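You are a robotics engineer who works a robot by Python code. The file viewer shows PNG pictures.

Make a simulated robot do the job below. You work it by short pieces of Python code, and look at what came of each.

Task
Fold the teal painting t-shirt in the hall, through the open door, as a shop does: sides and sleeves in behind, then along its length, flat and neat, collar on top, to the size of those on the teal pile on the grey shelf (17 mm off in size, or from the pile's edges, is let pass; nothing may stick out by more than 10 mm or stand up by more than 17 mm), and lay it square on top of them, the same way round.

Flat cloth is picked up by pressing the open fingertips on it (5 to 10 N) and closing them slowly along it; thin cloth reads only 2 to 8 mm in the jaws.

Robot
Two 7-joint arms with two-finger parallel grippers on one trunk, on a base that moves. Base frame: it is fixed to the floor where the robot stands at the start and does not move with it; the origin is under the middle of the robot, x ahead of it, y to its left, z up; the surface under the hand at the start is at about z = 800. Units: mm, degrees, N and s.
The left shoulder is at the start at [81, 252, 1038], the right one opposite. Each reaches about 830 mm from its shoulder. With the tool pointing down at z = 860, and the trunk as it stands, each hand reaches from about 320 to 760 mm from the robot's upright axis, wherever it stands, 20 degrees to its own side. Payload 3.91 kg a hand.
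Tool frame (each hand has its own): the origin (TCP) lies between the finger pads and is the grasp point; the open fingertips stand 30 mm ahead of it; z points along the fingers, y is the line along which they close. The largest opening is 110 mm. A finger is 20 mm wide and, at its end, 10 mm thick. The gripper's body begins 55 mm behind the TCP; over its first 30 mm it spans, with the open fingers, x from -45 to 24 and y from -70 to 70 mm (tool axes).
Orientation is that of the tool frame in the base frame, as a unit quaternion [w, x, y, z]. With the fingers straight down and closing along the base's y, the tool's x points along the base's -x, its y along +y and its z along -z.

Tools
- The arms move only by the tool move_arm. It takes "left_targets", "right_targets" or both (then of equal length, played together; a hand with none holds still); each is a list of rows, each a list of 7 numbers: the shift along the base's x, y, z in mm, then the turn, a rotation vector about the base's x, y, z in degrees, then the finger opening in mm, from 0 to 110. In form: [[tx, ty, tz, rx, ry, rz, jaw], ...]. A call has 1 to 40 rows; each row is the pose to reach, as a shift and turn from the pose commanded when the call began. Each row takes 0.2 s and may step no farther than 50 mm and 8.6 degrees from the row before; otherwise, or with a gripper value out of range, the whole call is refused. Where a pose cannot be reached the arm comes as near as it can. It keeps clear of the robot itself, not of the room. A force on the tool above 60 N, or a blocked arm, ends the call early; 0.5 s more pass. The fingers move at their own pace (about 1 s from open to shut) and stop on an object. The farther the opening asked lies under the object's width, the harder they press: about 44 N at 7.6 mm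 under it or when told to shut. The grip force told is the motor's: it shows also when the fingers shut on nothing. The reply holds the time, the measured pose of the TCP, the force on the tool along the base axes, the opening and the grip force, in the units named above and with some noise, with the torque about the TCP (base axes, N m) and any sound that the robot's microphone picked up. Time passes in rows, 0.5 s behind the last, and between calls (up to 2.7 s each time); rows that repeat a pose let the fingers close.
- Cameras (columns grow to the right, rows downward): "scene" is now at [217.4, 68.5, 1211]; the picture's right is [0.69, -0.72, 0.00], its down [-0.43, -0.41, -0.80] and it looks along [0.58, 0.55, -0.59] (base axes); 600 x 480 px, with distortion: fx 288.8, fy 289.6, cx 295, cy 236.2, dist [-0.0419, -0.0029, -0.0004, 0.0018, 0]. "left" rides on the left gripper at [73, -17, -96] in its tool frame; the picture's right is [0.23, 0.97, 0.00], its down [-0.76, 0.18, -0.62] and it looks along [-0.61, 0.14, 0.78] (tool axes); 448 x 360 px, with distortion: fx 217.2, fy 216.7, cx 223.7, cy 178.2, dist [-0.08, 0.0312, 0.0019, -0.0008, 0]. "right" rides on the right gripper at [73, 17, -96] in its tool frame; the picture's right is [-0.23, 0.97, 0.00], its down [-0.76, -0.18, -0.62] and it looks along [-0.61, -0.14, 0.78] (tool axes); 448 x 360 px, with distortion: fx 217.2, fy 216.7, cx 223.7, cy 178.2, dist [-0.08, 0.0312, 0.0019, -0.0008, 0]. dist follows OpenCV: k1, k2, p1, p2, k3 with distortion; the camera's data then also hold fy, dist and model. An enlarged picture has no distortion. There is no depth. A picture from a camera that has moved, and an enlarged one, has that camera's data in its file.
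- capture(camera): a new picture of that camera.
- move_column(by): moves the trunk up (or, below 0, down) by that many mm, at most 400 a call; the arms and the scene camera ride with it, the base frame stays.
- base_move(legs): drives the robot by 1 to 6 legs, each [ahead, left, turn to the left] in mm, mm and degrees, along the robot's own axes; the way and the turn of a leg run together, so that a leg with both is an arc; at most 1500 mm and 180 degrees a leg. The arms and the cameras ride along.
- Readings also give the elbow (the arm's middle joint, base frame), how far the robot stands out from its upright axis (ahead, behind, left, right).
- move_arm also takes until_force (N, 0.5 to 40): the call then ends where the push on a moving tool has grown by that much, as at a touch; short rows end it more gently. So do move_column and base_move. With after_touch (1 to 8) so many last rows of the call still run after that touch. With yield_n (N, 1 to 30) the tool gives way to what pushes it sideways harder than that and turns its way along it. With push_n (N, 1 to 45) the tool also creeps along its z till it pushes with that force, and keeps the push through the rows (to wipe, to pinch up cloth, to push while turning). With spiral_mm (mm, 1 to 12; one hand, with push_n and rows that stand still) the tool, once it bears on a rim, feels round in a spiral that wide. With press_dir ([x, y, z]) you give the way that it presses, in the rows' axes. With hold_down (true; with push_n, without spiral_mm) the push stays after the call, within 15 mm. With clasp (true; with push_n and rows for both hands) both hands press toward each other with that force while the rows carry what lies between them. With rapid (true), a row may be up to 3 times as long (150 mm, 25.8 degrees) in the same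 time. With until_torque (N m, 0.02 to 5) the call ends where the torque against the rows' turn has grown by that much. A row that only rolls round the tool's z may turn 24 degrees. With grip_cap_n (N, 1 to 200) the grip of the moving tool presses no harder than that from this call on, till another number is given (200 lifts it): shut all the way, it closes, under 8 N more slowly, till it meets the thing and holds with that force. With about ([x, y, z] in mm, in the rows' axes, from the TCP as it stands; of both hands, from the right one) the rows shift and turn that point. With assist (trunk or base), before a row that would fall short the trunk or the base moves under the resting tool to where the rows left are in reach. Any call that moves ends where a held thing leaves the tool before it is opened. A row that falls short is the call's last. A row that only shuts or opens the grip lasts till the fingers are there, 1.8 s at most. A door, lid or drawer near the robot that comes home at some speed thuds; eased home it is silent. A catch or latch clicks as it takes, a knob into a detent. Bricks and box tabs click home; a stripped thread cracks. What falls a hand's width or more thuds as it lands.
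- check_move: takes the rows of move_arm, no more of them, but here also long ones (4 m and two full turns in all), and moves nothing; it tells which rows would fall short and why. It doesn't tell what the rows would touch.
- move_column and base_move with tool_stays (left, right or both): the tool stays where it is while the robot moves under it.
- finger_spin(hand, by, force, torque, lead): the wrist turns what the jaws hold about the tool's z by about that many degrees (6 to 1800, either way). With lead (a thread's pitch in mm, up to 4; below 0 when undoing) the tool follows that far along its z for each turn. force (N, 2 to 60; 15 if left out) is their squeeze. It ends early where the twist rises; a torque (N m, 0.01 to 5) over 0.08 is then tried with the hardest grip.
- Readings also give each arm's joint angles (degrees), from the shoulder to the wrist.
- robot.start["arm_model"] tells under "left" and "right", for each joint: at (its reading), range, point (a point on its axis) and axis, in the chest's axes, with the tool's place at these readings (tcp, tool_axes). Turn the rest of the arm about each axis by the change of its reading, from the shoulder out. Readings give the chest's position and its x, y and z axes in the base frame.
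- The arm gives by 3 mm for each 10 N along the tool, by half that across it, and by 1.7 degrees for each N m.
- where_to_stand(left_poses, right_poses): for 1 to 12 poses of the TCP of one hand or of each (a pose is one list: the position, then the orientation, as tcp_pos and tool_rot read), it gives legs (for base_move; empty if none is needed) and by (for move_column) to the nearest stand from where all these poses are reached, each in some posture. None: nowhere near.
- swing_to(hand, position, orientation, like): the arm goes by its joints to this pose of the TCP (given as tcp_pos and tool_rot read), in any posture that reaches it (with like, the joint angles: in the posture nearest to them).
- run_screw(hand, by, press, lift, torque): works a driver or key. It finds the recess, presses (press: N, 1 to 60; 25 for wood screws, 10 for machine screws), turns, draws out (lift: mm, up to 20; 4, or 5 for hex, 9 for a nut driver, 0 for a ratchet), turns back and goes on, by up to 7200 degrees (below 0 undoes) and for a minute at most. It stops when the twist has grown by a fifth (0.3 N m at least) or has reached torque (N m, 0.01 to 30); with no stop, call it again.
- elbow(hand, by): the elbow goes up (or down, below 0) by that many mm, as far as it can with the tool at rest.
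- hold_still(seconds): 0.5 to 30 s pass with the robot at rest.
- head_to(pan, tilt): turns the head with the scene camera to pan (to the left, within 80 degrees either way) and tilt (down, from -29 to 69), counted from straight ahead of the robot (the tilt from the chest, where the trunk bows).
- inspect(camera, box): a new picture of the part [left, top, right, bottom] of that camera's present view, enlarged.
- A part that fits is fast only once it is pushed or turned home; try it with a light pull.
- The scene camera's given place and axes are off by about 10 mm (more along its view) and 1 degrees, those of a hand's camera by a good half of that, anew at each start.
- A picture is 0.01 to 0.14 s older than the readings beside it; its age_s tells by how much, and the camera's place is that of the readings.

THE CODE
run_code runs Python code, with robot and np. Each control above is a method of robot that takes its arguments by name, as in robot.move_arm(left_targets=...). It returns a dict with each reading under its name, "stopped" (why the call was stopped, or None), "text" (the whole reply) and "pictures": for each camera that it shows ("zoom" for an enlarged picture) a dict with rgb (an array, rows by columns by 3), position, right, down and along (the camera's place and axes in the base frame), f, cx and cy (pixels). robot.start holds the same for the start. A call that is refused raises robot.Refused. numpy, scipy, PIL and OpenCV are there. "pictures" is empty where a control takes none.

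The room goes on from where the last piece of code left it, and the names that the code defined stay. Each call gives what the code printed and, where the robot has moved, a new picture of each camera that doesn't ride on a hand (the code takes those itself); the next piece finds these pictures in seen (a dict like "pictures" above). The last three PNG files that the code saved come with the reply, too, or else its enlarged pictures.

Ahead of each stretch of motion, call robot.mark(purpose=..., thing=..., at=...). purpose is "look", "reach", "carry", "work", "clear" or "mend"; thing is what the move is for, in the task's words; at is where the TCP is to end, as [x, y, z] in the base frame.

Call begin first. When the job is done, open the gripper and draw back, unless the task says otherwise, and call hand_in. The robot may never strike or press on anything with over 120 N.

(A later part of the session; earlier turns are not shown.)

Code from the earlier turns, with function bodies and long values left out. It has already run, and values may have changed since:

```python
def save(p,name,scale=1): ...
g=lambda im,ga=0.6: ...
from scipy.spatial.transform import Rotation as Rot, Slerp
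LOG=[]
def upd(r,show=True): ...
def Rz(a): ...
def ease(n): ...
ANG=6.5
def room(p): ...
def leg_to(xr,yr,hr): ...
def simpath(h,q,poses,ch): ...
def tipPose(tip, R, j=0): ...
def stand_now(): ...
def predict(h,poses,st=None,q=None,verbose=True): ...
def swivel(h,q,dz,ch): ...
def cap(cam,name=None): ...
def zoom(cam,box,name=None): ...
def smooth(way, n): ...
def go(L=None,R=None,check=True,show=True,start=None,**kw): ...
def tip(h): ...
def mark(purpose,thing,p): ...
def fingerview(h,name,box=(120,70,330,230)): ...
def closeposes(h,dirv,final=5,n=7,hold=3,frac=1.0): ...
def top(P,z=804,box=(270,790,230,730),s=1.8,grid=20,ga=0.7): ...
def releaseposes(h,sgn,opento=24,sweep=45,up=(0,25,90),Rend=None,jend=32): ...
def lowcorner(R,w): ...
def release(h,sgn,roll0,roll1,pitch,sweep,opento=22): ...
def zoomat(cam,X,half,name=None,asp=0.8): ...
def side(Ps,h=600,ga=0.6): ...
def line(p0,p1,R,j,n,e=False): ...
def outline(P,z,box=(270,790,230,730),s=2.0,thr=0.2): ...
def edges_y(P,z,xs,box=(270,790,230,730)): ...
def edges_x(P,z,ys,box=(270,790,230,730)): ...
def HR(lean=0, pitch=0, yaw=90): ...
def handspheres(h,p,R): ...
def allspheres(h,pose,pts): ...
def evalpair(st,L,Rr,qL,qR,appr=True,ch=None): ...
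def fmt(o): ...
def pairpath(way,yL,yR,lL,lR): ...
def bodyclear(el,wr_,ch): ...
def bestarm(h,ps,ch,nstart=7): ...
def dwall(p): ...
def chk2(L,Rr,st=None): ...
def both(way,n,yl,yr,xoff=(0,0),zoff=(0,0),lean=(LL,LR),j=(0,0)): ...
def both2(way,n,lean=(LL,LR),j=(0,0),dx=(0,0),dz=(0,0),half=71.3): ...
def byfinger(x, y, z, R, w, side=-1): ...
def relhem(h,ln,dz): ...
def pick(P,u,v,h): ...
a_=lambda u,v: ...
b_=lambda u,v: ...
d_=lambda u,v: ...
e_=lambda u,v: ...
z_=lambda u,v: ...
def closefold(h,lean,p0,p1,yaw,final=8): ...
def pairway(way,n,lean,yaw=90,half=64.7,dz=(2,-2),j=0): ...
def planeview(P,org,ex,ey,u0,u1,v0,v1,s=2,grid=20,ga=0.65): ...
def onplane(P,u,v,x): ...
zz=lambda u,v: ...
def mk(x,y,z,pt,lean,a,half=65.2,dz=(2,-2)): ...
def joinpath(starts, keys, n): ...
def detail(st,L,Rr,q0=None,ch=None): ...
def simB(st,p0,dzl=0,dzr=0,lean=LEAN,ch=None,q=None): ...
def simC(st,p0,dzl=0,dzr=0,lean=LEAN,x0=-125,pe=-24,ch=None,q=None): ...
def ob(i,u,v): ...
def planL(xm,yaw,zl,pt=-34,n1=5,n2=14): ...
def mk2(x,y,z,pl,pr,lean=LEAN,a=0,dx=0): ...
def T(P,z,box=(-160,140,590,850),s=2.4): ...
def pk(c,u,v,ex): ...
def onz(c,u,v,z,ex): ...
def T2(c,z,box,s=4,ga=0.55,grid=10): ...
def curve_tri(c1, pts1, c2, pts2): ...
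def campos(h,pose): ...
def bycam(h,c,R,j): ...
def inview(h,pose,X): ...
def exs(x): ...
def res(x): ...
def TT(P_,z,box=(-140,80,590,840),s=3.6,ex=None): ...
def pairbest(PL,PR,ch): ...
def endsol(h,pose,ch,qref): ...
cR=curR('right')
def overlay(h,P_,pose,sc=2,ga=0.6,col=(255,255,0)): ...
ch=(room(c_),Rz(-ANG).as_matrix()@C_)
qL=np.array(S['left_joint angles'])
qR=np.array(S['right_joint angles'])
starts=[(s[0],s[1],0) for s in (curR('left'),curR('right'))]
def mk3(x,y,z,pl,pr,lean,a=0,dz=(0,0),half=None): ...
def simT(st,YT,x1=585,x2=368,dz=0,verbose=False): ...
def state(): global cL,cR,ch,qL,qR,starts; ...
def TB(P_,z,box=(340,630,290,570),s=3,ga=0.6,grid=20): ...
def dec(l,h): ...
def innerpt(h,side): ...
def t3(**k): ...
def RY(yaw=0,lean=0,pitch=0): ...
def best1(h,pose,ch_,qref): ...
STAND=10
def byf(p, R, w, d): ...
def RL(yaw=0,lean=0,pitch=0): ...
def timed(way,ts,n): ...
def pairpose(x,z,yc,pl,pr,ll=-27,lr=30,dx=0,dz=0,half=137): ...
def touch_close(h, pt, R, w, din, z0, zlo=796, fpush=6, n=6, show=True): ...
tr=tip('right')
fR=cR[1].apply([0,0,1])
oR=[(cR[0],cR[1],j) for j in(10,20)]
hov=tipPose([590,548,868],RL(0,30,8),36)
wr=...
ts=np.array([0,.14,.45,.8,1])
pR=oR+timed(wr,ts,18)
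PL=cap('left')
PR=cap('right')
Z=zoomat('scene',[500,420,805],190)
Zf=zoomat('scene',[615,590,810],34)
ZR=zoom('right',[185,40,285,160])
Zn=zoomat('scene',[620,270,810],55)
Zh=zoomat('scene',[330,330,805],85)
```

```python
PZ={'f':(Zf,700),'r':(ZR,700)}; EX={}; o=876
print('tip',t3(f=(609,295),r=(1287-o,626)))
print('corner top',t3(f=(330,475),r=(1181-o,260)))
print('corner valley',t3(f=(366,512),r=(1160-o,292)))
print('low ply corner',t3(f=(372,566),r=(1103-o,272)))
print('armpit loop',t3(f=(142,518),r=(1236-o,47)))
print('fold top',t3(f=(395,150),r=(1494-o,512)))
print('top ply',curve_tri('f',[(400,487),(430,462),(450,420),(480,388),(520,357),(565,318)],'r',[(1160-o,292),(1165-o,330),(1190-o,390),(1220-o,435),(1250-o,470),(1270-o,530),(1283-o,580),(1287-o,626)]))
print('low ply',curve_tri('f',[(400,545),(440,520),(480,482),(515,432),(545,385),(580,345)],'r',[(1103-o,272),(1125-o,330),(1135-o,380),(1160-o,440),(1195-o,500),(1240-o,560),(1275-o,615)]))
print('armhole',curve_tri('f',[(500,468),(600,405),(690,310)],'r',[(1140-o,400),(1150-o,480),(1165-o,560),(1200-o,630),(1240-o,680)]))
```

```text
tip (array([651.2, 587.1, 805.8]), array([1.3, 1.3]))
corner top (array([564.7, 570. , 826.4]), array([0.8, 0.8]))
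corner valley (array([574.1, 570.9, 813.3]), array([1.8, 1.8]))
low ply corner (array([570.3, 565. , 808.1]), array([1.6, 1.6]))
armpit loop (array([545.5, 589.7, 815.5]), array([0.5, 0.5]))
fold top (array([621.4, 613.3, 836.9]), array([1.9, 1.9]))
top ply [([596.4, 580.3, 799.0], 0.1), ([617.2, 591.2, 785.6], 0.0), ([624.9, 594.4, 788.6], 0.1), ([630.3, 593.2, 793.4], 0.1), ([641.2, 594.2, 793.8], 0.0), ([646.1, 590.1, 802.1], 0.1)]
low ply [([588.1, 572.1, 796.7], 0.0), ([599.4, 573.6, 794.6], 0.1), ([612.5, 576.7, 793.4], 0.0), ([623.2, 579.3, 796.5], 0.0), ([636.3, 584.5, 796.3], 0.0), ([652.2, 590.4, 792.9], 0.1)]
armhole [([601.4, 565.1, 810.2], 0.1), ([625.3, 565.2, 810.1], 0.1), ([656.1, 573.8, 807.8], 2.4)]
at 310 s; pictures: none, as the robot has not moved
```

```python
state()
# the first fold's poses, from the log
for i,l in enumerate(LOG[:45]):
    if 'right_tcp_pos' in l:
        def tp(h):
            q=l[h+'_tool_rot']; R_=Rz(-ANG)*Rot.from_quat([q[1],q[2],q[3],q[0]]); return np.round(room(l[h+'_tcp_pos'])+R_.apply([0,0,30])),np.round(R_.apply([0,0,1]),2),round(float(np.degrees(np.arctan2(*(-R_.apply([1,0,0])[[1,0]]))))),l[h+'_width']
        print(i,l['time_s'],'L',*tp('left'),'R',*tp('right'),l.get('robot x, y, heading'))
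```

```text
0 8.7 L [ 312.  342. 1028.] [-0.  0. -1.] -6 109.9 R [ 489. -298.  955.] [ 0. -0. -1.] -27 59.8 [-3.6, 3.5, -0.2]
1 9.9 L [ 312.  342. 1028.] [-0.  0. -1.] -6 109.9 R [ 489. -298.  955.] [ 0. -0. -1.] -27 59.8 [-3.6, 3.5, -0.2]
2 12.3 L [ 102.  628. 1028.] [-0. -0. -1.] 31 109.9 R [631. 227. 955.] [ 0.  0. -1.] 11 59.8 [43.7, 173.1, 37.2]
3 14.1 L [ 102.  628. 1028.] [-0. -0. -1.] 31 109.9 R [631. 227. 955.] [ 0.  0. -1.] 11 59.8 [43.7, 173.3, 37.3]
4 16.0 L [ 102.  628. 1028.] [-0. -0. -1.] 31 109.9 R [631. 227. 955.] [ 0.  0. -1.] 11 59.8 [43.7, 173.3, 37.3]
5 17.4 L [  66.  559. 1028.] [-0. -0. -1.] 31 109.9 R [596. 160. 956.] [ 0.  0. -1.] 11 59.8 [15.0, 99.7, 37.4]
6 21.6 L [352. 409. 930.] [-0.  0. -1.] 6 109.9 R [596. 160. 955.] [ 0.  0. -1.] 11 59.8 [14.9, 99.4, 37.4]
7 22.9 L [372. 315. 905.] [ 0.  0. -1.] -1 50.0 R [596. 160. 955.] [ 0.  0. -1.] 11 59.8 [14.9, 99.4, 37.4]
8 25.7 L [ 62. 510. 905.] [ 0.  0. -1.] 53 50.0 R [319. 599. 955.] [ 0.  0. -1.] 65 59.8 [20.6, 108.5, 91.7]
9 27.6 L [ 62. 510. 906.] [ 0.  0. -1.] 53 50.0 R [319. 599. 955.] [ 0.  0. -1.] 65 59.8 [20.6, 108.5, 91.7]
10 30.2 L [346. 439. 905.] [ 0. -0. -1.] 8 50.0 R [590. 319. 955.] [ 0.  0. -1.] 20 59.8 [17.6, 177.1, 46.0]
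11 32.2 L [346. 439. 905.] [ 0. -0. -1.] 8 50.0 R [590. 318. 955.] [ 0.  0. -1.] 20 59.8 [17.7, 177.3, 46.0]
12 33.2 L [346. 439. 906.] [-0. -0. -1.] 8 50.0 R [590. 319. 955.] [ 0.  0. -1.] 20 59.8 [17.7, 177.3, 46.0]
13 35.3 L [315. 280. 813.] [ 0.  0. -1.] 0 33.2 R [620. 203. 813.] [-0.  0. -1.] 0 32.9 [17.7, 177.3, 46.0]
14 36.9 L [316. 288. 801.] [ 0.  0. -1.] 0 30.1 R [620. 206. 801.] [ 0.  0. -1.] 0 31.8 [17.7, 177.3, 46.0]
15 43.9 L [317. 300. 801.] [ 0. -0. -1.] 0 3.5 R [620. 219. 801.] [ 0.  0. -1.] 0 4.9 [17.7, 177.2, 46.0]
16 48.1 L [316. 374. 812.] [-0.  -0.6 -0.8] 0 3.1 R [620. 445. 814.] [ 0.3 -0.6 -0.8] 10 4.2 [17.7, 177.3, 46.0]
17 51.2 L [322. 460. 900.] [ 0.  -0.1 -1. ] 0 32.2 R [595. 510. 915.] [ 0.3 -0.  -1. ] 0 31.5 [17.6, 177.2, 46.0]
18 55.7 L [325. 484. 890.] [ 0.  0. -1.] 0 32.2 R [606. 529. 895.] [ 0.1  0.1 -1. ] -1 31.5 [17.7, 177.3, 46.0]
19 57.1 L [251. 568. 890.] [-0.  0. -1.] 15 32.2 R [512. 681. 895.] [ 0.1  0.1 -1. ] 14 31.5 [23.5, 198.6, 60.6]
20 58.7 L [323. 585. 814.] [ 0.  0. -1.] 0 26.2 R [612. 651. 814.] [ 0.1 -0.  -1. ] 0 28.3 [23.5, 198.7, 60.6]
21 60.3 L [323. 580. 803.] [ 0.  0. -1.] 0 26.2 R [615. 649. 801.] [ 0.1  0.  -1. ] 0 28.3 [23.5, 198.8, 60.6]
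22 67.0 L [323. 569. 803.] [ 0.  0. -1.] 0 4.9 R [614. 637. 801.] [ 0.1  0.  -1. ] 0 4.2 [23.5, 198.7, 60.6]
23 71.1 L [322. 511. 815.] [ 0.   0.6 -0.8] 0 4.5 R [611. 427. 821.] [ 0.1  0.5 -0.8] -4 3.8 [23.5, 198.8, 60.6]
24 75.8 L [330. 440. 901.] [-0. -0. -1.] 0 30.4 R [610. 310. 905.] [ 0. -0. -1.] 0 56.3 [23.5, 198.7, 60.6]
25 77.9 L [353. 158. 900.] [-0. -0. -1.] -33 30.4 R [ 514. -106.  905.] [ 0. -0. -1.] -34 56.3 [-29.8, 110.9, 26.7]
26 79.2 L [352. 157. 900.] [-0. -0. -1.] -33 30.4 R [ 513. -107.  905.] [ 0. -0. -1.] -34 56.3 [-30.1, 110.6, 26.7]
27 83.9 L [329. 515. 835.] [ 0. -0. -1.] 90 33.6 R [ 513. -107.  905.] [ 0. -0. -1.] -34 56.3 [-30.1, 110.6, 26.7]
28 89.0 L [329. 515. 835.] [ 0. -0. -1.] 90 33.6 R [340. 319. 880.] [ 0.2  0.5 -0.8] 97 56.3 [-30.1, 110.6, 26.7]
29 90.8 L [329. 515. 819.] [-0.  -0.1 -1. ] 90 33.6 R [323. 374. 820.] [ 0.   0.2 -1. ] 90 33.6 [-30.1, 110.6, 26.7]
30 92.7 L [329. 514. 807.] [ 0.  -0.1 -1. ] 90 33.6 R [322. 373. 804.] [-0.   0.2 -1. ] 90 33.6 [-30.1, 110.6, 26.7]
31 95.2 L [341. 515. 807.] [ 0.  -0.1 -1. ] 90 2.4 R [334. 372. 804.] [-0.   0.2 -1. ] 90 3.8 [-30.1, 110.6, 26.7]
32 98.6 L [ 349.  515. 1023.] [ 0.2 -0.1 -1. ] 89 2.4 R [ 343.  372. 1020.] [ 0.3  0.2 -0.9] 93 3.8 [-30.1, 110.6, 26.7]
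33 103.3 L [575. 501. 830.] [ 0.  -0.1 -1. ] 90 2.4 R [569. 357. 826.] [-0.   0.2 -1. ] 90 3.8 [-30.1, 110.6, 26.7]
34 108.0 L [590. 509. 899.] [ 0.2 -0.1 -1. ] 89 42.7 R [585. 335. 901.] [ 0.2  0.2 -0.9] 93 44.1 [-30.1, 110.6, 26.7]
35 109.7 L [633. 551. 899.] [ 0.2 -0.  -1. ] 92 42.7 R [637. 377. 901.] [ 0.2  0.2 -0.9] 96 44.1 [31.4, 126.8, 29.6]
36 111.5 L [597. 462. 826.] [ 0.  0. -1.] 90 0.0 R [541. 285. 885.] [ 0.1  0.4 -0.9] 89 46.9 [31.6, 126.9, 29.6]
37 112.9 L [597. 462. 821.] [ 0.  0. -1.] 90 0.0 R [541. 285. 885.] [ 0.1  0.4 -0.9] 89 46.9 [31.6, 126.9, 29.6]
38 114.6 L [521. 505. 885.] [-0.   0.1 -1. ] 88 44.1 R [500. 335. 884.] [ 0.   0.4 -0.9] 87 46.9 [31.6, 126.9, 29.6]
39 115.9 L [485. 499. 842.] [ 0.1  0.1 -1. ] 85 38.1 R [478. 369. 842.] [ 0.   0.4 -0.9] 87 40.9 [31.6, 126.9, 29.6]
40 118.3 L [485. 499. 813.] [ 0.1  0.1 -1. ] 85 38.1 R [477. 369. 810.] [ 0.1  0.4 -0.9] 87 40.9 [31.6, 126.9, 29.6]
41 121.8 L [500. 496. 816.] [-0.   0.1 -1. ] 85 6.3 R [493. 368. 812.] [-0.1  0.4 -0.9] 84 7.0 [31.6, 126.9, 29.6]
42 125.0 L [ 490.  505. 1050.] [-0.1  0.2 -1. ] 89 5.9 R [ 491.  375. 1045.] [-0.1  0.5 -0.9] 88 7.0 [31.6, 126.9, 29.6]
43 127.4 L [ 490.  506. 1108.] [-0.1  0.2 -1. ] 89 5.9 R [ 491.  375. 1104.] [-0.1  0.5 -0.9] 87 7.0 [31.6, 126.9, 29.6]
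44 131.1 L [ -11.  717. 1109.] [-0.2  0.1 -1. ] 141 5.6 R [  92.  636. 1106.] [-0.4  0.3 -0.9] 139 6.3 [-3.8, 131.4, 81.0]
at 310 s; pictures: none, as the robot has not moved
```

```python
state()
Lk=[starts[0],tipPose([331,575,860],RL(0,0,0),0),tipPose([331,520,872],RL(0,18,0),0),tipPose([331,488,818],RL(0,37,0),0)]
def Rk(yaw,pt): return [tipPose([595,560,803],RL(10,8,4),0),tipPose([580,665,803],RL(yaw,0,pt),0),tipPose([592,668,801],RL(yaw,0,pt),0),tipPose([592,640,900],RL(yaw/2,8,pt),0),tipPose([592,520,930],RL(0,20,4),0),tipPose([592,410,822],RL(-10,35,4),0)]
for st in[(46,195,54),(60,215,54),(70,235,54),(60,215,60),(80,260,50),(70,235,46)]:
    d=np.hypot(st[0]-381,st[1]-96)
    for yaw,pt in[(20,6),(20,12),(5,8)]:
        R_=smooth(Rk(yaw,pt),24); L_=[Lk[0]]*10+smooth(Lk,14)
        o=evalpair(st,L_,R_,qL,qR,True); print(st,round(d),yaw,pt,fmt(o))
```

```text
(46, 195, 54) 349 20 6 l err 0 jm 8 wall 47 furn 101 body 56 | r err 0 jm 12 wall 84 furn 121 body 180 | pair 74
(46, 195, 54) 349 20 12 l err 0 jm 8 wall 47 furn 101 body 56 | r err 0 jm 12 wall 84 furn 121 body 186 | pair 63
(46, 195, 54) 349 5 8 l err 0 jm 8 wall 47 furn 101 body 56 | r err 0 jm 12 wall 84 furn 121 body 178 | pair 68
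(60, 215, 54) 342 20 6 l err 0 jm 6 wall 24 furn 101 body 35 | r err 0 jm 8 wall 70 furn 122 body 191 | pair 74
(60, 215, 54) 342 20 12 l err 0 jm 6 wall 24 furn 101 body 35 | r err 0 jm 8 wall 70 furn 122 body 191 | pair 63
(60, 215, 54) 342 5 8 l err 0 jm 6 wall 24 furn 101 body 35 | r err 0 jm 8 wall 70 furn 122 body 190 | pair 68
(70, 235, 54) 341 20 6 l err 0 jm 4 wall 3 furn 101 body 16 | r err 0 jm 4 wall 61 furn 122 body 180 | pair 74
(70, 235, 54) 341 20 12 l err 0 jm 4 wall 3 furn 101 body 16 | r err 0 jm 4 wall 61 furn 122 body 180 | pair 63
(70, 235, 54) 341 5 8 l err 0 jm 4 wall 3 furn 101 body 16 | r err 0 jm 4 wall 60 furn 122 body 180 | pair 68
(60, 215, 60) 342 20 6 l err 0 jm 1 wall 48 furn 101 body 22 | r err 0 jm 4 wall 63 furn 124 body 198 | pair 74
(60, 215, 60) 342 20 12 l err 0 jm 1 wall 48 furn 101 body 22 | r err 0 jm 4 wall 63 furn 124 body 198 | pair 63
(60, 215, 60) 342 5 8 l err 0 jm 1 wall 48 furn 101 body 22 | r err 0 jm 4 wall 63 furn 124 body 198 | pair 68
(80, 260, 50) 343 20 6 l err 0 jm 4 wall -35 furn 102 body 0 | r err 0 jm 2 wall 57 furn 122 body 166 | pair 74
(80, 260, 50) 343 20 12 l err 0 jm 4 wall -35 furn 102 body 0 | r err 0 jm 2 wall 57 furn 122 body 167 | pair 63
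(80, 260, 50) 343 5 8 l err 0 jm 4 wall -35 furn 102 body 0 | r err 0 jm 2 wall 57 furn 122 body 167 | pair 68
(70, 235, 46) 341 20 6 l err 0 jm 11 wall -24 furn 102 body 30 | r err 0 jm 10 wall 74 furn 117 body 167 | pair 74
(70, 235, 46) 341 20 12 l err 0 jm 11 wall -24 furn 102 body 30 | r err 0 jm 10 wall 74 furn 117 body 171 | pair 63
(70, 235, 46) 341 5 8 l err 0 jm 11 wall -24 furn 102 body 30 | r err 0 jm 10 wall 74 furn 117 body 164 | pair 69
at 310 s; pictures: none, as the robot has not moved
```

```python
for st in[(40,170,46),(42,180,50),(40,165,52),(44,188,52)]:
    d=np.hypot(st[0]-381,st[1]-96)
    for yaw,pt in[(20,6),(20,12)]:
        R_=smooth(Rk(yaw,pt),24); L_=[Lk[0]]*10+smooth(Lk,14)
        o=evalpair(st,L_,R_,qL,qR,True); print(st,round(d),yaw,pt,fmt(o))
st=(44,188,52); s0=np.array(stand_now()); q1,q2=qL,qR
for t in np.linspace(0,1,6)[1:]:
    s_=tuple(s0+(np.array(st)-s0)*t); o=evalpair(s_,[starts[0]],[starts[1]],q1,q2,True); q1,q2=o['left']['q'],o['right']['q']; print(np.round(s_),fmt(o))
print(leg_to(*st))
```

```text
(40, 170, 46) 349 20 6 l err 0 jm 12 wall 42 furn 101 body 89 | r err 223 jm 1 wall -55 furn 130 body 128 | pair 63
(40, 170, 46) 349 20 12 l err 0 jm 12 wall 42 furn 101 body 89 | r err 14 jm 4 wall 94 furn 114 body 125 | pair 49
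(42, 180, 50) 349 20 6 l err 0 jm 13 wall 46 furn 101 body 75 | r err 242 jm 1 wall -82 furn 128 body 133 | pair 57
(42, 180, 50) 349 20 12 l err 0 jm 13 wall 46 furn 101 body 75 | r err 0 jm 18 wall 94 furn 117 body 156 | pair 63
(40, 165, 52) 348 20 6 l err 0 jm 13 wall 68 furn 101 body 82 | r err 7 jm 10 wall 90 furn 118 body 142 | pair 71
(40, 165, 52) 348 20 12 l err 0 jm 13 wall 68 furn 101 body 82 | r err 0 jm 18 wall 93 furn 117 body 154 | pair 63
(44, 188, 52) 349 20 6 l err 0 jm 10 wall 46 furn 101 body 66 | r err 0 jm 15 wall 89 furn 119 body 164 | pair 74
(44, 188, 52) 349 20 12 l err 0 jm 10 wall 46 furn 101 body 66 | r err 0 jm 15 wall 89 furn 119 body 172 | pair 63
[ 41. 153.  34.] l err 0 jm 31 wall 23 furn 102 body 212 | r err 0 jm 38 wall 151 furn 146 body 184 | pair 104
[ 42. 162.  39.] l err 0 jm 31 wall 26 furn 102 body 204 | r err 0 jm 47 wall 139 furn 145 body 206 | pair 104
[ 43. 171.  43.] l err 0 jm 31 wall 31 furn 102 body 198 | r err 0 jm 48 wall 119 furn 145 body 218 | pair 104
[ 43. 179.  48.] l err 0 jm 30 wall 37 furn 101 body 194 | r err 0 jm 45 wall 103 furn 145 body 219 | pair 104
[ 44. 188.  52.] l err 0 jm 30 wall 46 furn 101 body 187 | r err 0 jm 39 wall 91 furn 146 body 222 | pair 104
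[31.1473140514983, 30.61121269580421, 22.4]
at 310 s; pictures: none, as the robot has not moved
```

```python
state()
mark('reach','far sleeve cuff of the t-shirt',[592,668,831])
r=upd(robot.base_move(legs=[leg_to(44,190,53)],tool_stays='both')); STAND+=1
r=upd(robot.head_to(pan=-14,tilt=50),False)
print(stand_now(),tip('left'),tip('right'))
Z=zoomat('scene',[510,450,805],200); PR=cap('right'); PL=cap('left')
save(TB(Z,801,box=(270,780,200,720),s=1.8),'a.png'); save(side([PL,PR],h=640),'b.png')
```

```text
t 313.6 stopped: None
  left [262.7, 621.8, 845.1] [0.007, -0.055, 0.993, -0.103] F [-0.1, -0.4, 0.2] w 2.8 g 17.6 elb [-47.0, 707.9, 1031.0] q [122.9, 17.0, -89.8, 90.8, 100.3, -85.6, 20.3]
  right [522.9, 593.8, 894.2] [0.054, -0.073, 0.96, 0.263] F [-0.1, -1.6, -1.2] w 35.0 g 0.0 elb [606.0, 203.9, 1030.9] q [121.6, 52.7, -83.8, 107.1, 73.4, -68.1, 107.6]
  base [22.2, 194.3, 59.3] out [640.0, 320.0, 380.0, 570.0] chest [53.8, 249.1, 1047.6] head [20.0, 48.1]
(np.float64(44.063999952501305), np.float64(190.6372573978811), 52.8) [331.3 582.8 815.6] [590.1 546.3 868.1]
at 315 s; pictures: scene, a.png, b.png
```

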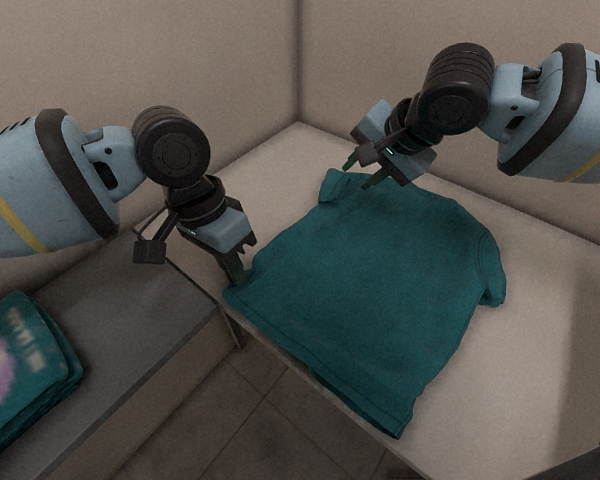

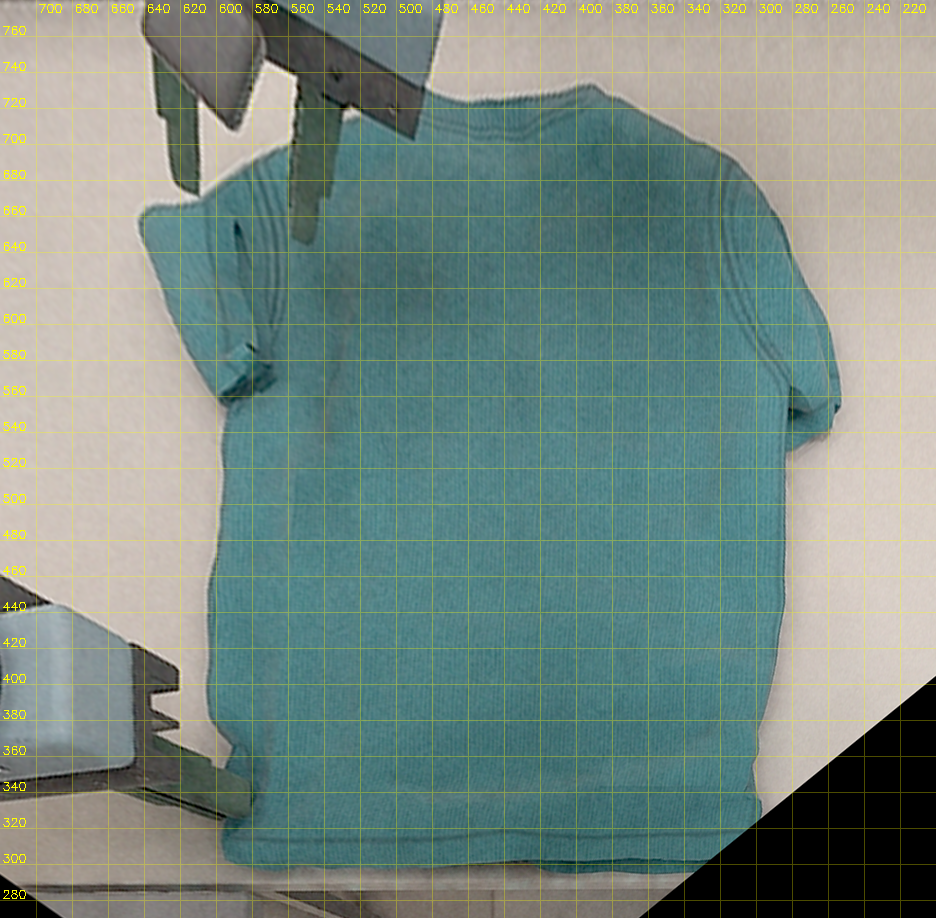

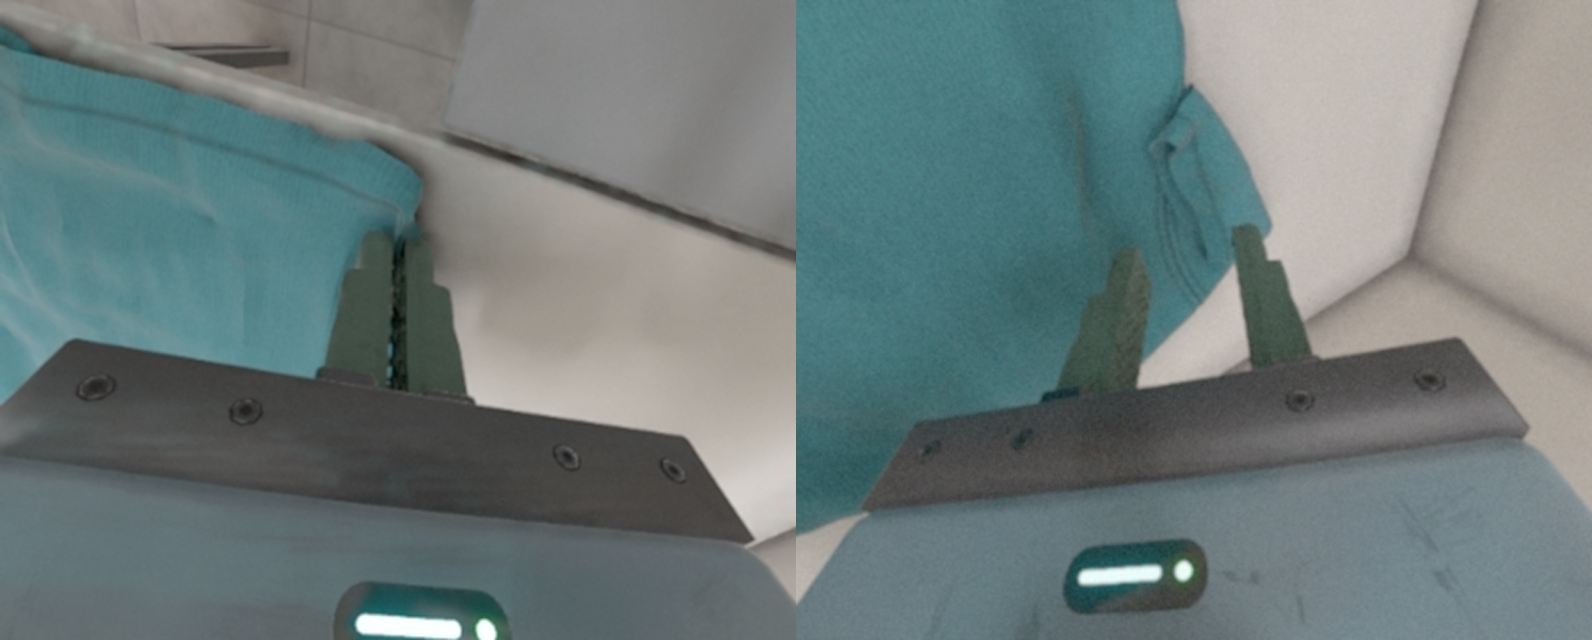

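```python
state()
wr=[cR,tipPose([596,540,830],RL(3,10,4),0),tipPose([596,548,804],RL(5,1,3),0),tipPose([594,566,803],RL(7,0,3),0),tipPose([586,610,803],RL(12,0,4),0),tipPose([576,655,804],RL(17,0,6),0),tipPose([576,664,835],RL(19,0,7),0)]
ts=np.array([0,.22,.38,.48,.68,.88,1])
pR=timed(wr,ts,20)
print(np.round([p[0]+p[1].apply([0,0,30]) for p in pR]).tolist())
print(fmt(evalpair(None,[starts[0]]*len(pR),pR,qL,qR,False,ch)))
mark('mend','far sleeve, brushed outward',pR[-1][0])
r=go(R=pR)
Z=zoomat('scene',[600,620,805],70); PR=cap('right')
save(g(Z['rgb']),'a.png',1.6); save(g(PR['rgb']),'b.png',2.4)
```

```text
[[591.0, 544.0, 863.0], [593.0, 543.0, 857.0], [594.0, 541.0, 850.0], [595.0, 540.0, 842.0], [596.0, 540.0, 834.0], [596.0, 540.0, 824.0], [596.0, 543.0, 812.0], [596.0, 547.0, 804.0], [595.0, 557.0, 803.0], [593.0, 570.0, 803.0], [591.0, 584.0, 803.0], [588.0, 598.0, 803.0], [586.0, 612.0, 803.0], [582.0, 627.0, 803.0], [579.0, 641.0, 803.0], [576.0, 651.0, 804.0], [576.0, 657.0, 805.0], [576.0, 661.0, 814.0], [576.0, 663.0, 825.0], [576.0, 664.0, 835.0]]
l err 0 jm 29 wall 48 furn 100 body 184 | r err 0 jm 26 wall 89 furn 133 body 174 | pair 69
  right err 0.1 wall 89 furn 133 jm 26 q [126.  11. -91.  48.  85. -89.  71.] elbow [ 520.  348. 1047.]
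t 319.3 stopped: None
  left [262.4, 622.6, 845.0] [0.007, -0.055, 0.993, -0.103] F [0.0, -0.6, 0.2] w 2.8 g 17.8 elb [-47.9, 709.0, 1031.0] q [122.9, 17.0, -89.8, 90.8, 100.3, -85.6, 20.3]
  right [493.7, 723.6, 864.6] [0.059, -0.219, 0.974, 0.015] F [-0.1, -0.1, -0.1] w 0.0 g 22.8 elb [477.0, 405.0, 1044.0] q [124.9, 11.0, -88.8, 48.0, 83.3, -89.4, 70.9]
  base [22.2, 194.4, 59.3] out [740.0, 320.0, 380.0, 360.0] chest [53.6, 249.5, 1047.4] head [-14.1, 50.0]
  >> right joints allow a turn about the tool's z of: [100.0, -240.0]
at 319 s; pictures: scene, a.png, b.png
```

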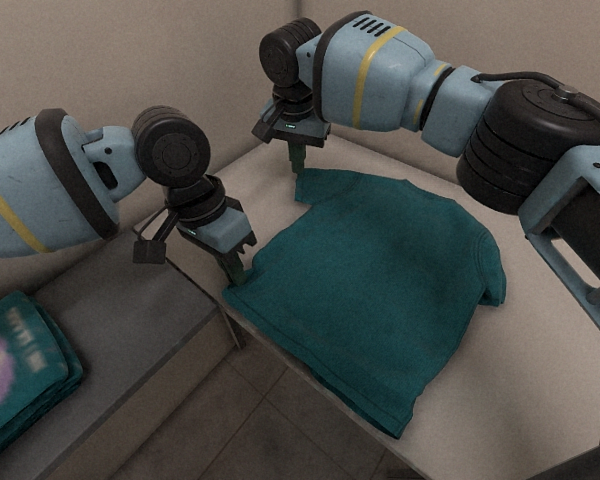

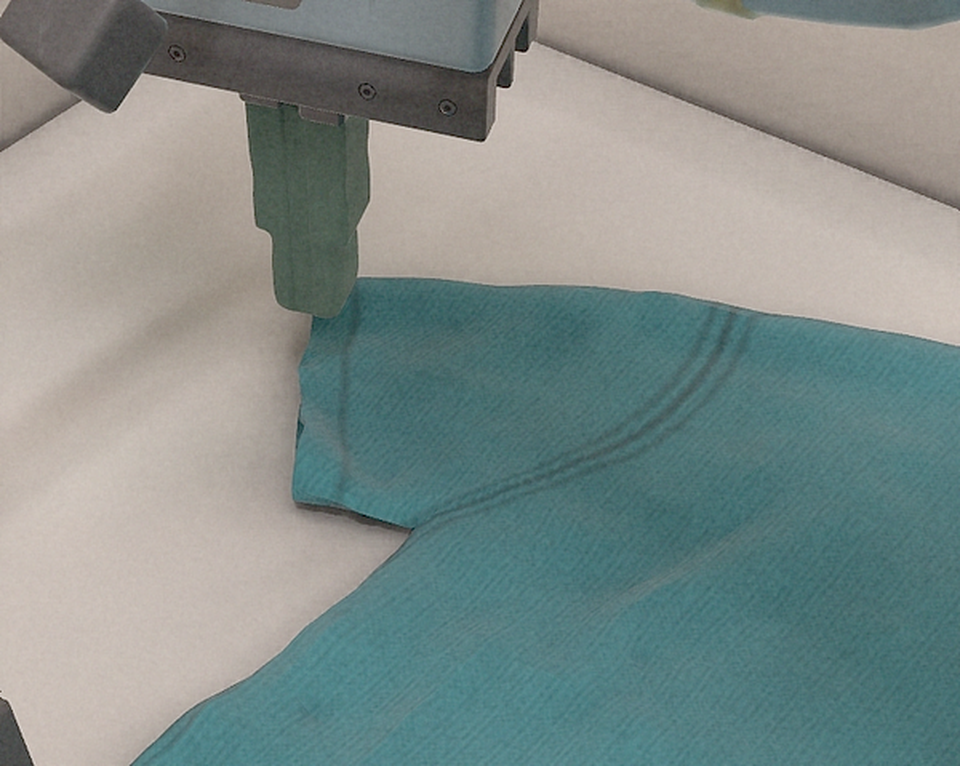

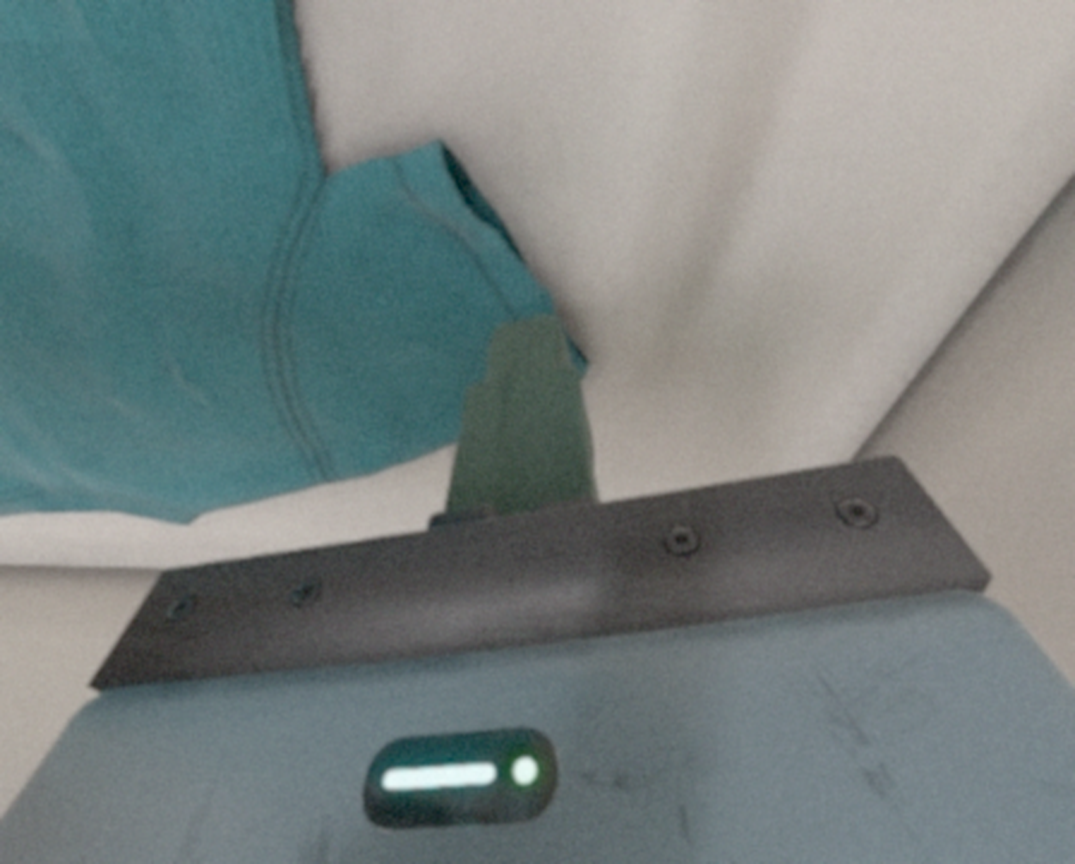

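```python
Z=zoomat('scene',[510,450,805],200)
save(TB(Z,801,box=(270,780,200,720),s=1.8),'a.png')
save(np.hstack([TB(PR,801,box=(500,740,540,720),s=3.5),TB(zoomat('scene',[620,620,805],70),801,box=(500,740,540,720),s=3.5)]),'b.png')
```

```text
at 319 s; pictures: a.png, b.png
```

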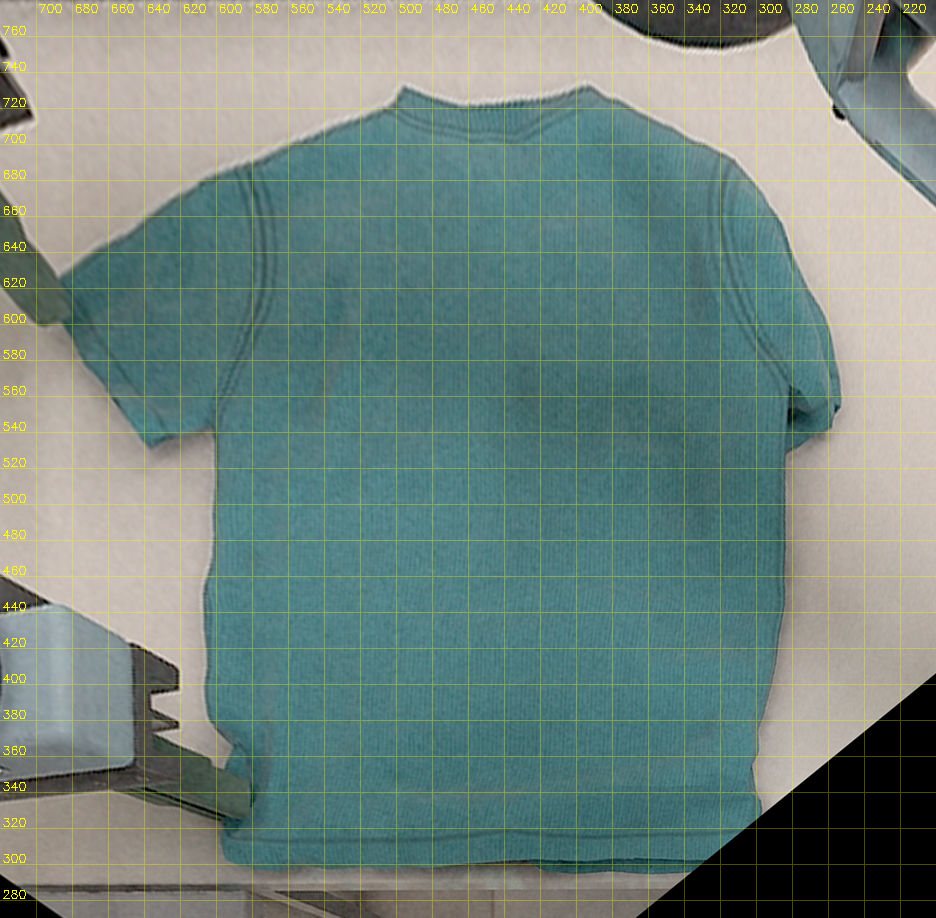

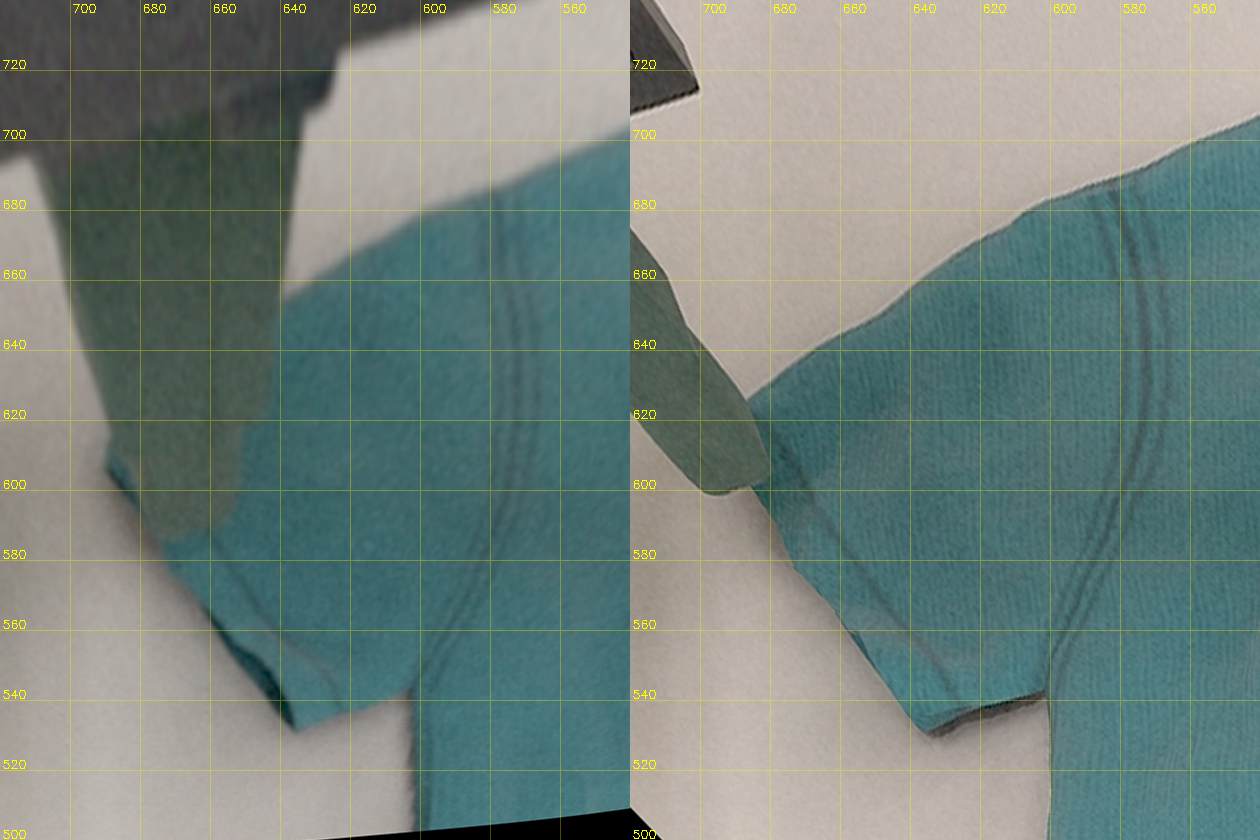

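```python
state()
RP=RL(3,0,7); din=np.array([0,-1.,0]); IN=np.array([588.,660.])
lo=byf([IN[0],IN[1],812],RP,34,din)
pR=smooth([cR,byf([585,659,830],RL(8,0,7),34,din),lo],6)
pR=[(p,R_,min(34,12*(i+1))) for i,(p,R_,j) in enumerate(pR)]
print(fmt(evalpair(None,[starts[0]]*len(pR),pR,qL,qR,False,ch)))
mark('reach','far sleeve cuff of the t-shirt',byf([IN[0],IN[1],801],RP,4,din)[0])
r=go(R=pR,show=False)
PR=cap('right'); save(overlay('right',PR,byf([IN[0],IN[1],801],RP,34,din),sc=2.4),'a.png')
r=touch_close('right',IN,RP,34,din,812,zlo=794)
PR=cap('right'); PL=cap('left'); save(side([PL,PR],h=640),'b.png')
```

```text
l err 0 jm 29 wall 48 furn 100 body 184 | r err 0 jm 25 wall 78 furn 138 body 159 | pair 70
  right err 0.3 wall 92 furn 138 jm 25 q [123.   3. -90.  32.  82. -88.  79.] elbow [ 486.  376. 1033.]
right touch stopped in row 5 (right hand): the force on the tool changed by as much as was asked; the commanded pose now lies on the row's line, as far along as the tool got [587.7 660.2 801.8] [0.3, -0.1, 1.3]
t 324.4 stopped: None
  left [262.1, 622.3, 845.2] [0.007, -0.055, 0.993, -0.103] F [-0.3, -0.5, 0.2] w 2.8 g 18.3 elb [-47.9, 709.0, 1031.0] q [122.9, 17.0, -89.8, 90.8, 100.3, -85.6, 20.3]
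  right [505.2, 724.2, 831.1] [0.061, -0.081, 0.995, 0.002] F [-0.5, -1.0, 5.9] w 1.8 g 19.9 elb [464.0, 414.0, 1024.0] q [121.5, 8.2, -88.2, 40.9, 80.5, -88.7, 82.9]
  base [22.2, 194.4, 59.3] out [760.0, 320.0, 380.0, 340.0] chest [53.3, 249.2, 1047.4] head [-14.1, 50.0]
  >> right joints allow a turn about the tool's z of: [90.0, -250.0]
at 324 s; pictures: scene, a.png, b.png
```

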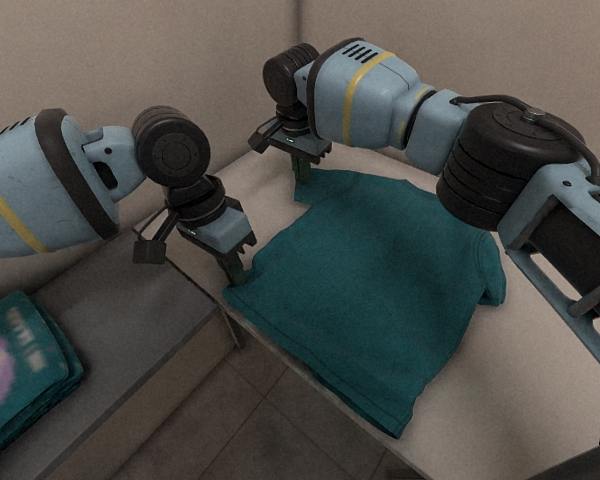

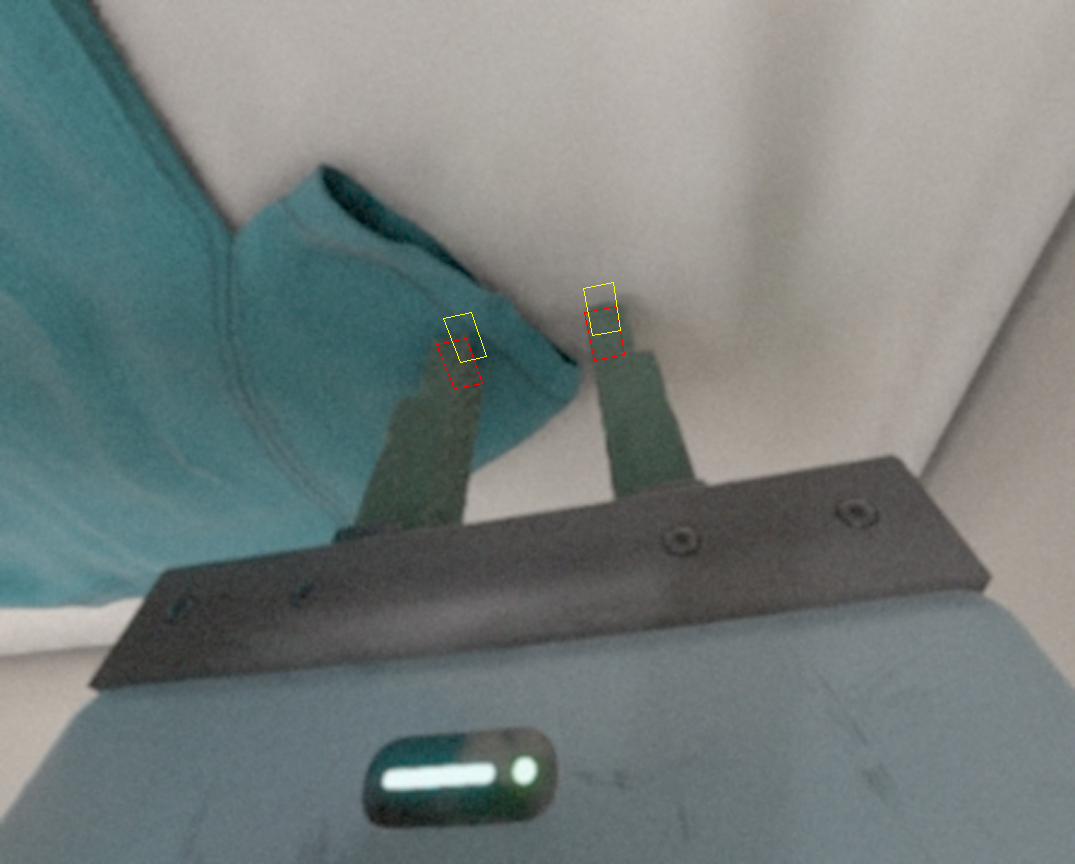

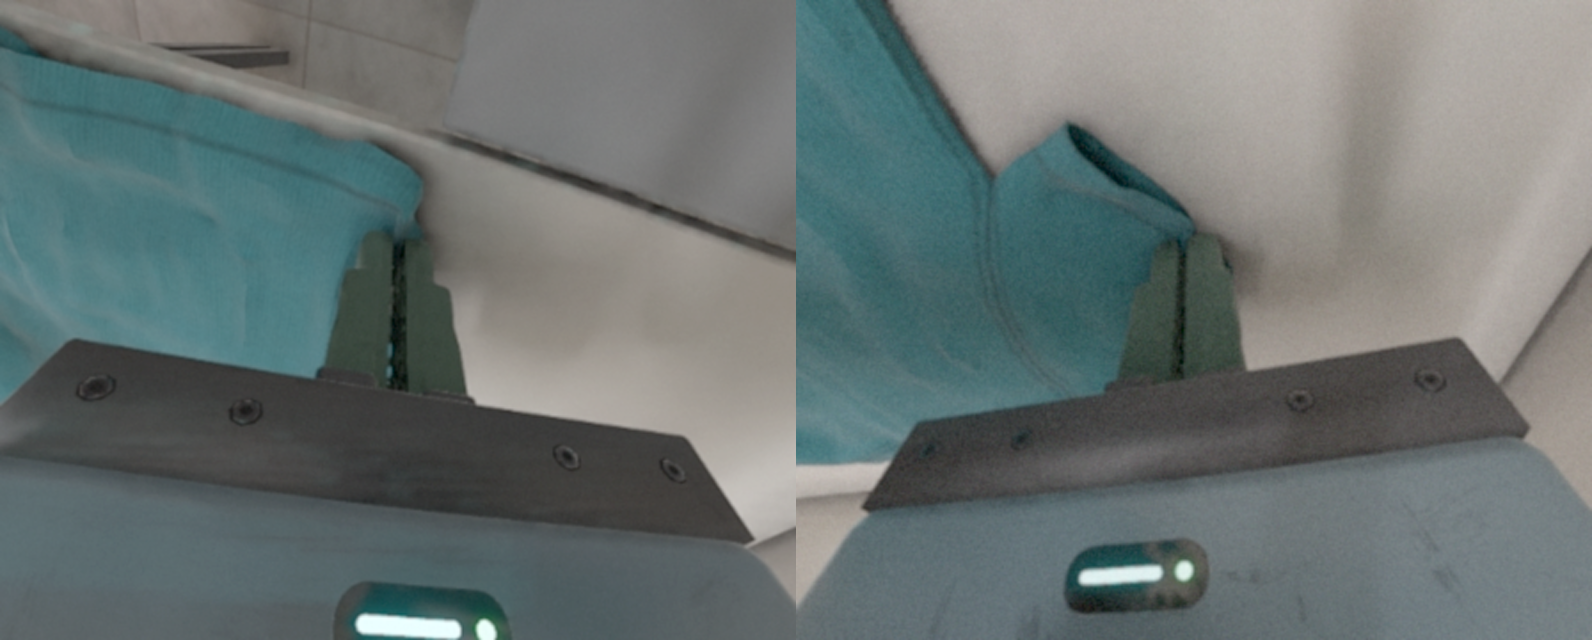

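```python
ZR=zoom('right',[180,95,260,175]); Zc=zoomat('scene',[590,662,810],22)
save(side([ZR,Zc],h=640),'a.png')
state()
def foldpath(t0,yf,yend,zend,zap,lean0,lean1,yaw0,yaw1,pt0,pt1,n,x1=None):
    out=[]; x1=t0[0] if x1 is None else x1; ym=(t0[1]+yend)/2; a=(t0[1]-yend)/2
    for t in ease(n):
        t=min(t,1.); th=np.pi*t; u=(1-np.cos(th))/2
        z=t0[2]*(1-u)+zend*u+(zap-(t0[2]+zend)/2)*np.sin(th)
        w=np.clip((t-.1)/.75,0,1); w=w*w*(3-2*w)
        out.append(tipPose([t0[0]+(x1-t0[0])*u,ym+a*np.cos(th),z],RL(yaw0+(yaw1-yaw0)*w,lean0+(lean1-lean0)*w,pt0+(pt1-pt0)*w),0))
    return out
tl,tr=tip('left'),tip('right'); print(tl,tr)
pL=foldpath(tl,532,493,821,854,-12,36,0,0,0,0,20); pR=foldpath(tr,532,419,824,903,0,34,3,-3,7,5,20,589)
print(fmt(evalpair(None,pL,pR,qL,qR,False,ch))); print(chk2(pL,pR))
```

```text
[330.9 582.5 815.8] [587.6 662.4 801.3]
l err 0 jm 11 wall 48 furn 101 body 64 | r err 0 jm 16 wall 88 furn 118 body 171 | pair 71
every row is in reach
at 324 s; pictures: scene, a.png
```

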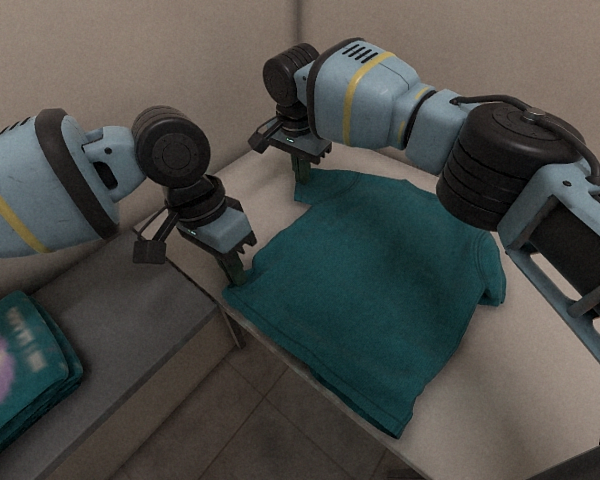

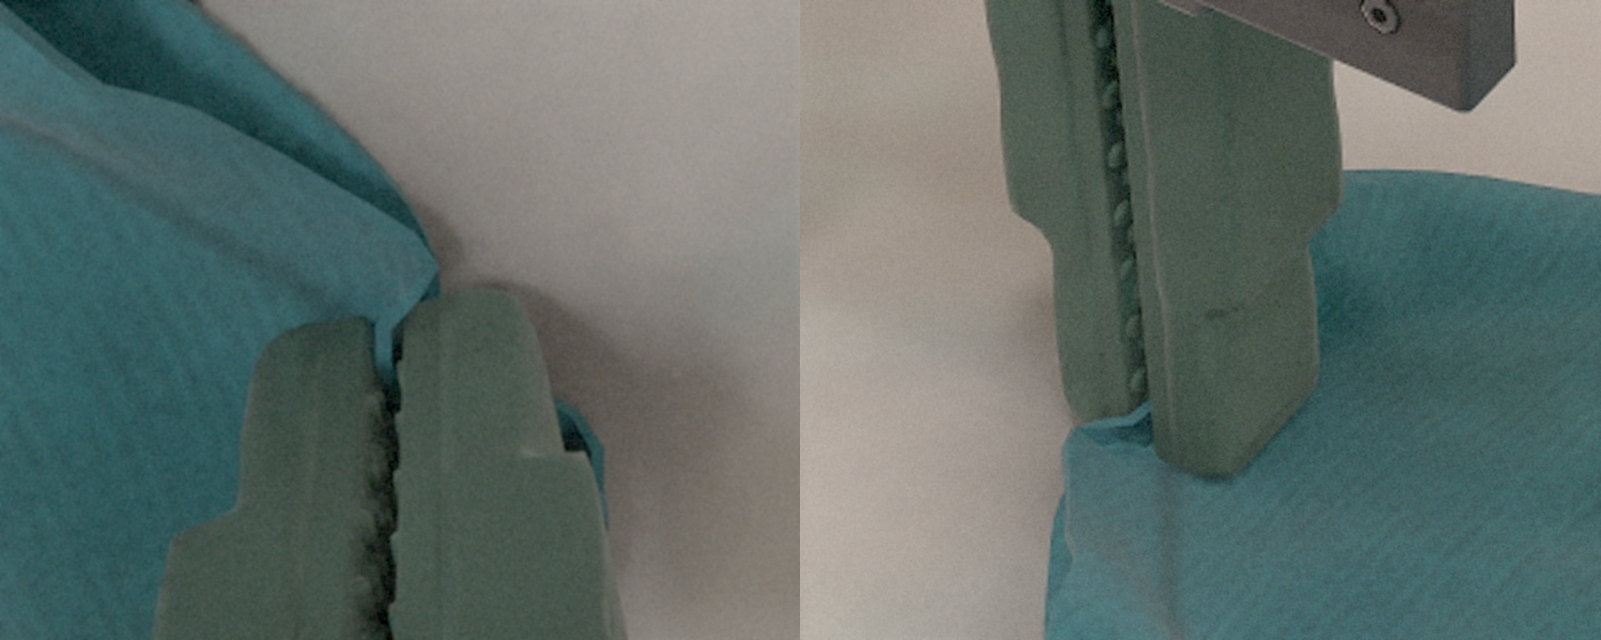

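```python
mark('work','far side and sleeve of the t-shirt, folded in',pR[-1][0])
r=go(L=pL,R=pR)
PR=cap('right'); PL=cap('left'); Z=zoomat('scene',[510,450,805],200)
save(TB(Z,806,box=(270,780,200,720),s=1.8),'a.png'); save(side([PL,PR],h=640),'b.png'); save(g(Z['rgb']),'c.png',1.8)
```

```text
left err 0.1 wall 48 furn 101 jm 11 q [ 137.  -12. -106.  103.   82. -100.   61.] elbow [ 157.  596. 1104.]
  right err 0.2 wall 88 furn 118 jm 16 q [110.  77. -81. 128.  70. -57. 109.] elbow [ 606.   -9. 1016.]
t 328.8 stopped: None
  left [275.9, 510.0, 845.0] [-0.016, -0.052, 0.949, 0.31] F [-0.1, -0.1, 0.5] w 2.8 g 16.9 elb [88.2, 614.0, 1095.0] q [135.2, -11.8, -104.7, 103.4, 79.5, -102.4, 60.5]
  right [536.9, 466.8, 845.4] [0.033, -0.043, 0.954, 0.295] F [-0.4, -2.1, -1.4] w 1.8 g 20.0 elb [603.0, 58.8, 1013.0] q [105.8, 77.2, -77.4, 127.4, 68.7, -57.1, 108.8]
  base [22.2, 194.4, 59.3] out [530.0, 320.0, 320.0, 640.0] chest [53.6, 249.5, 1049.4] head [-14.1, 50.0]
  >> left joints allow a turn about the tool's z of: [0.0, -110.0]
  >> right joints allow a turn about the tool's z of: [60.0, -280.0]
at 329 s; pictures: scene, a.png, b.png, c.png
```

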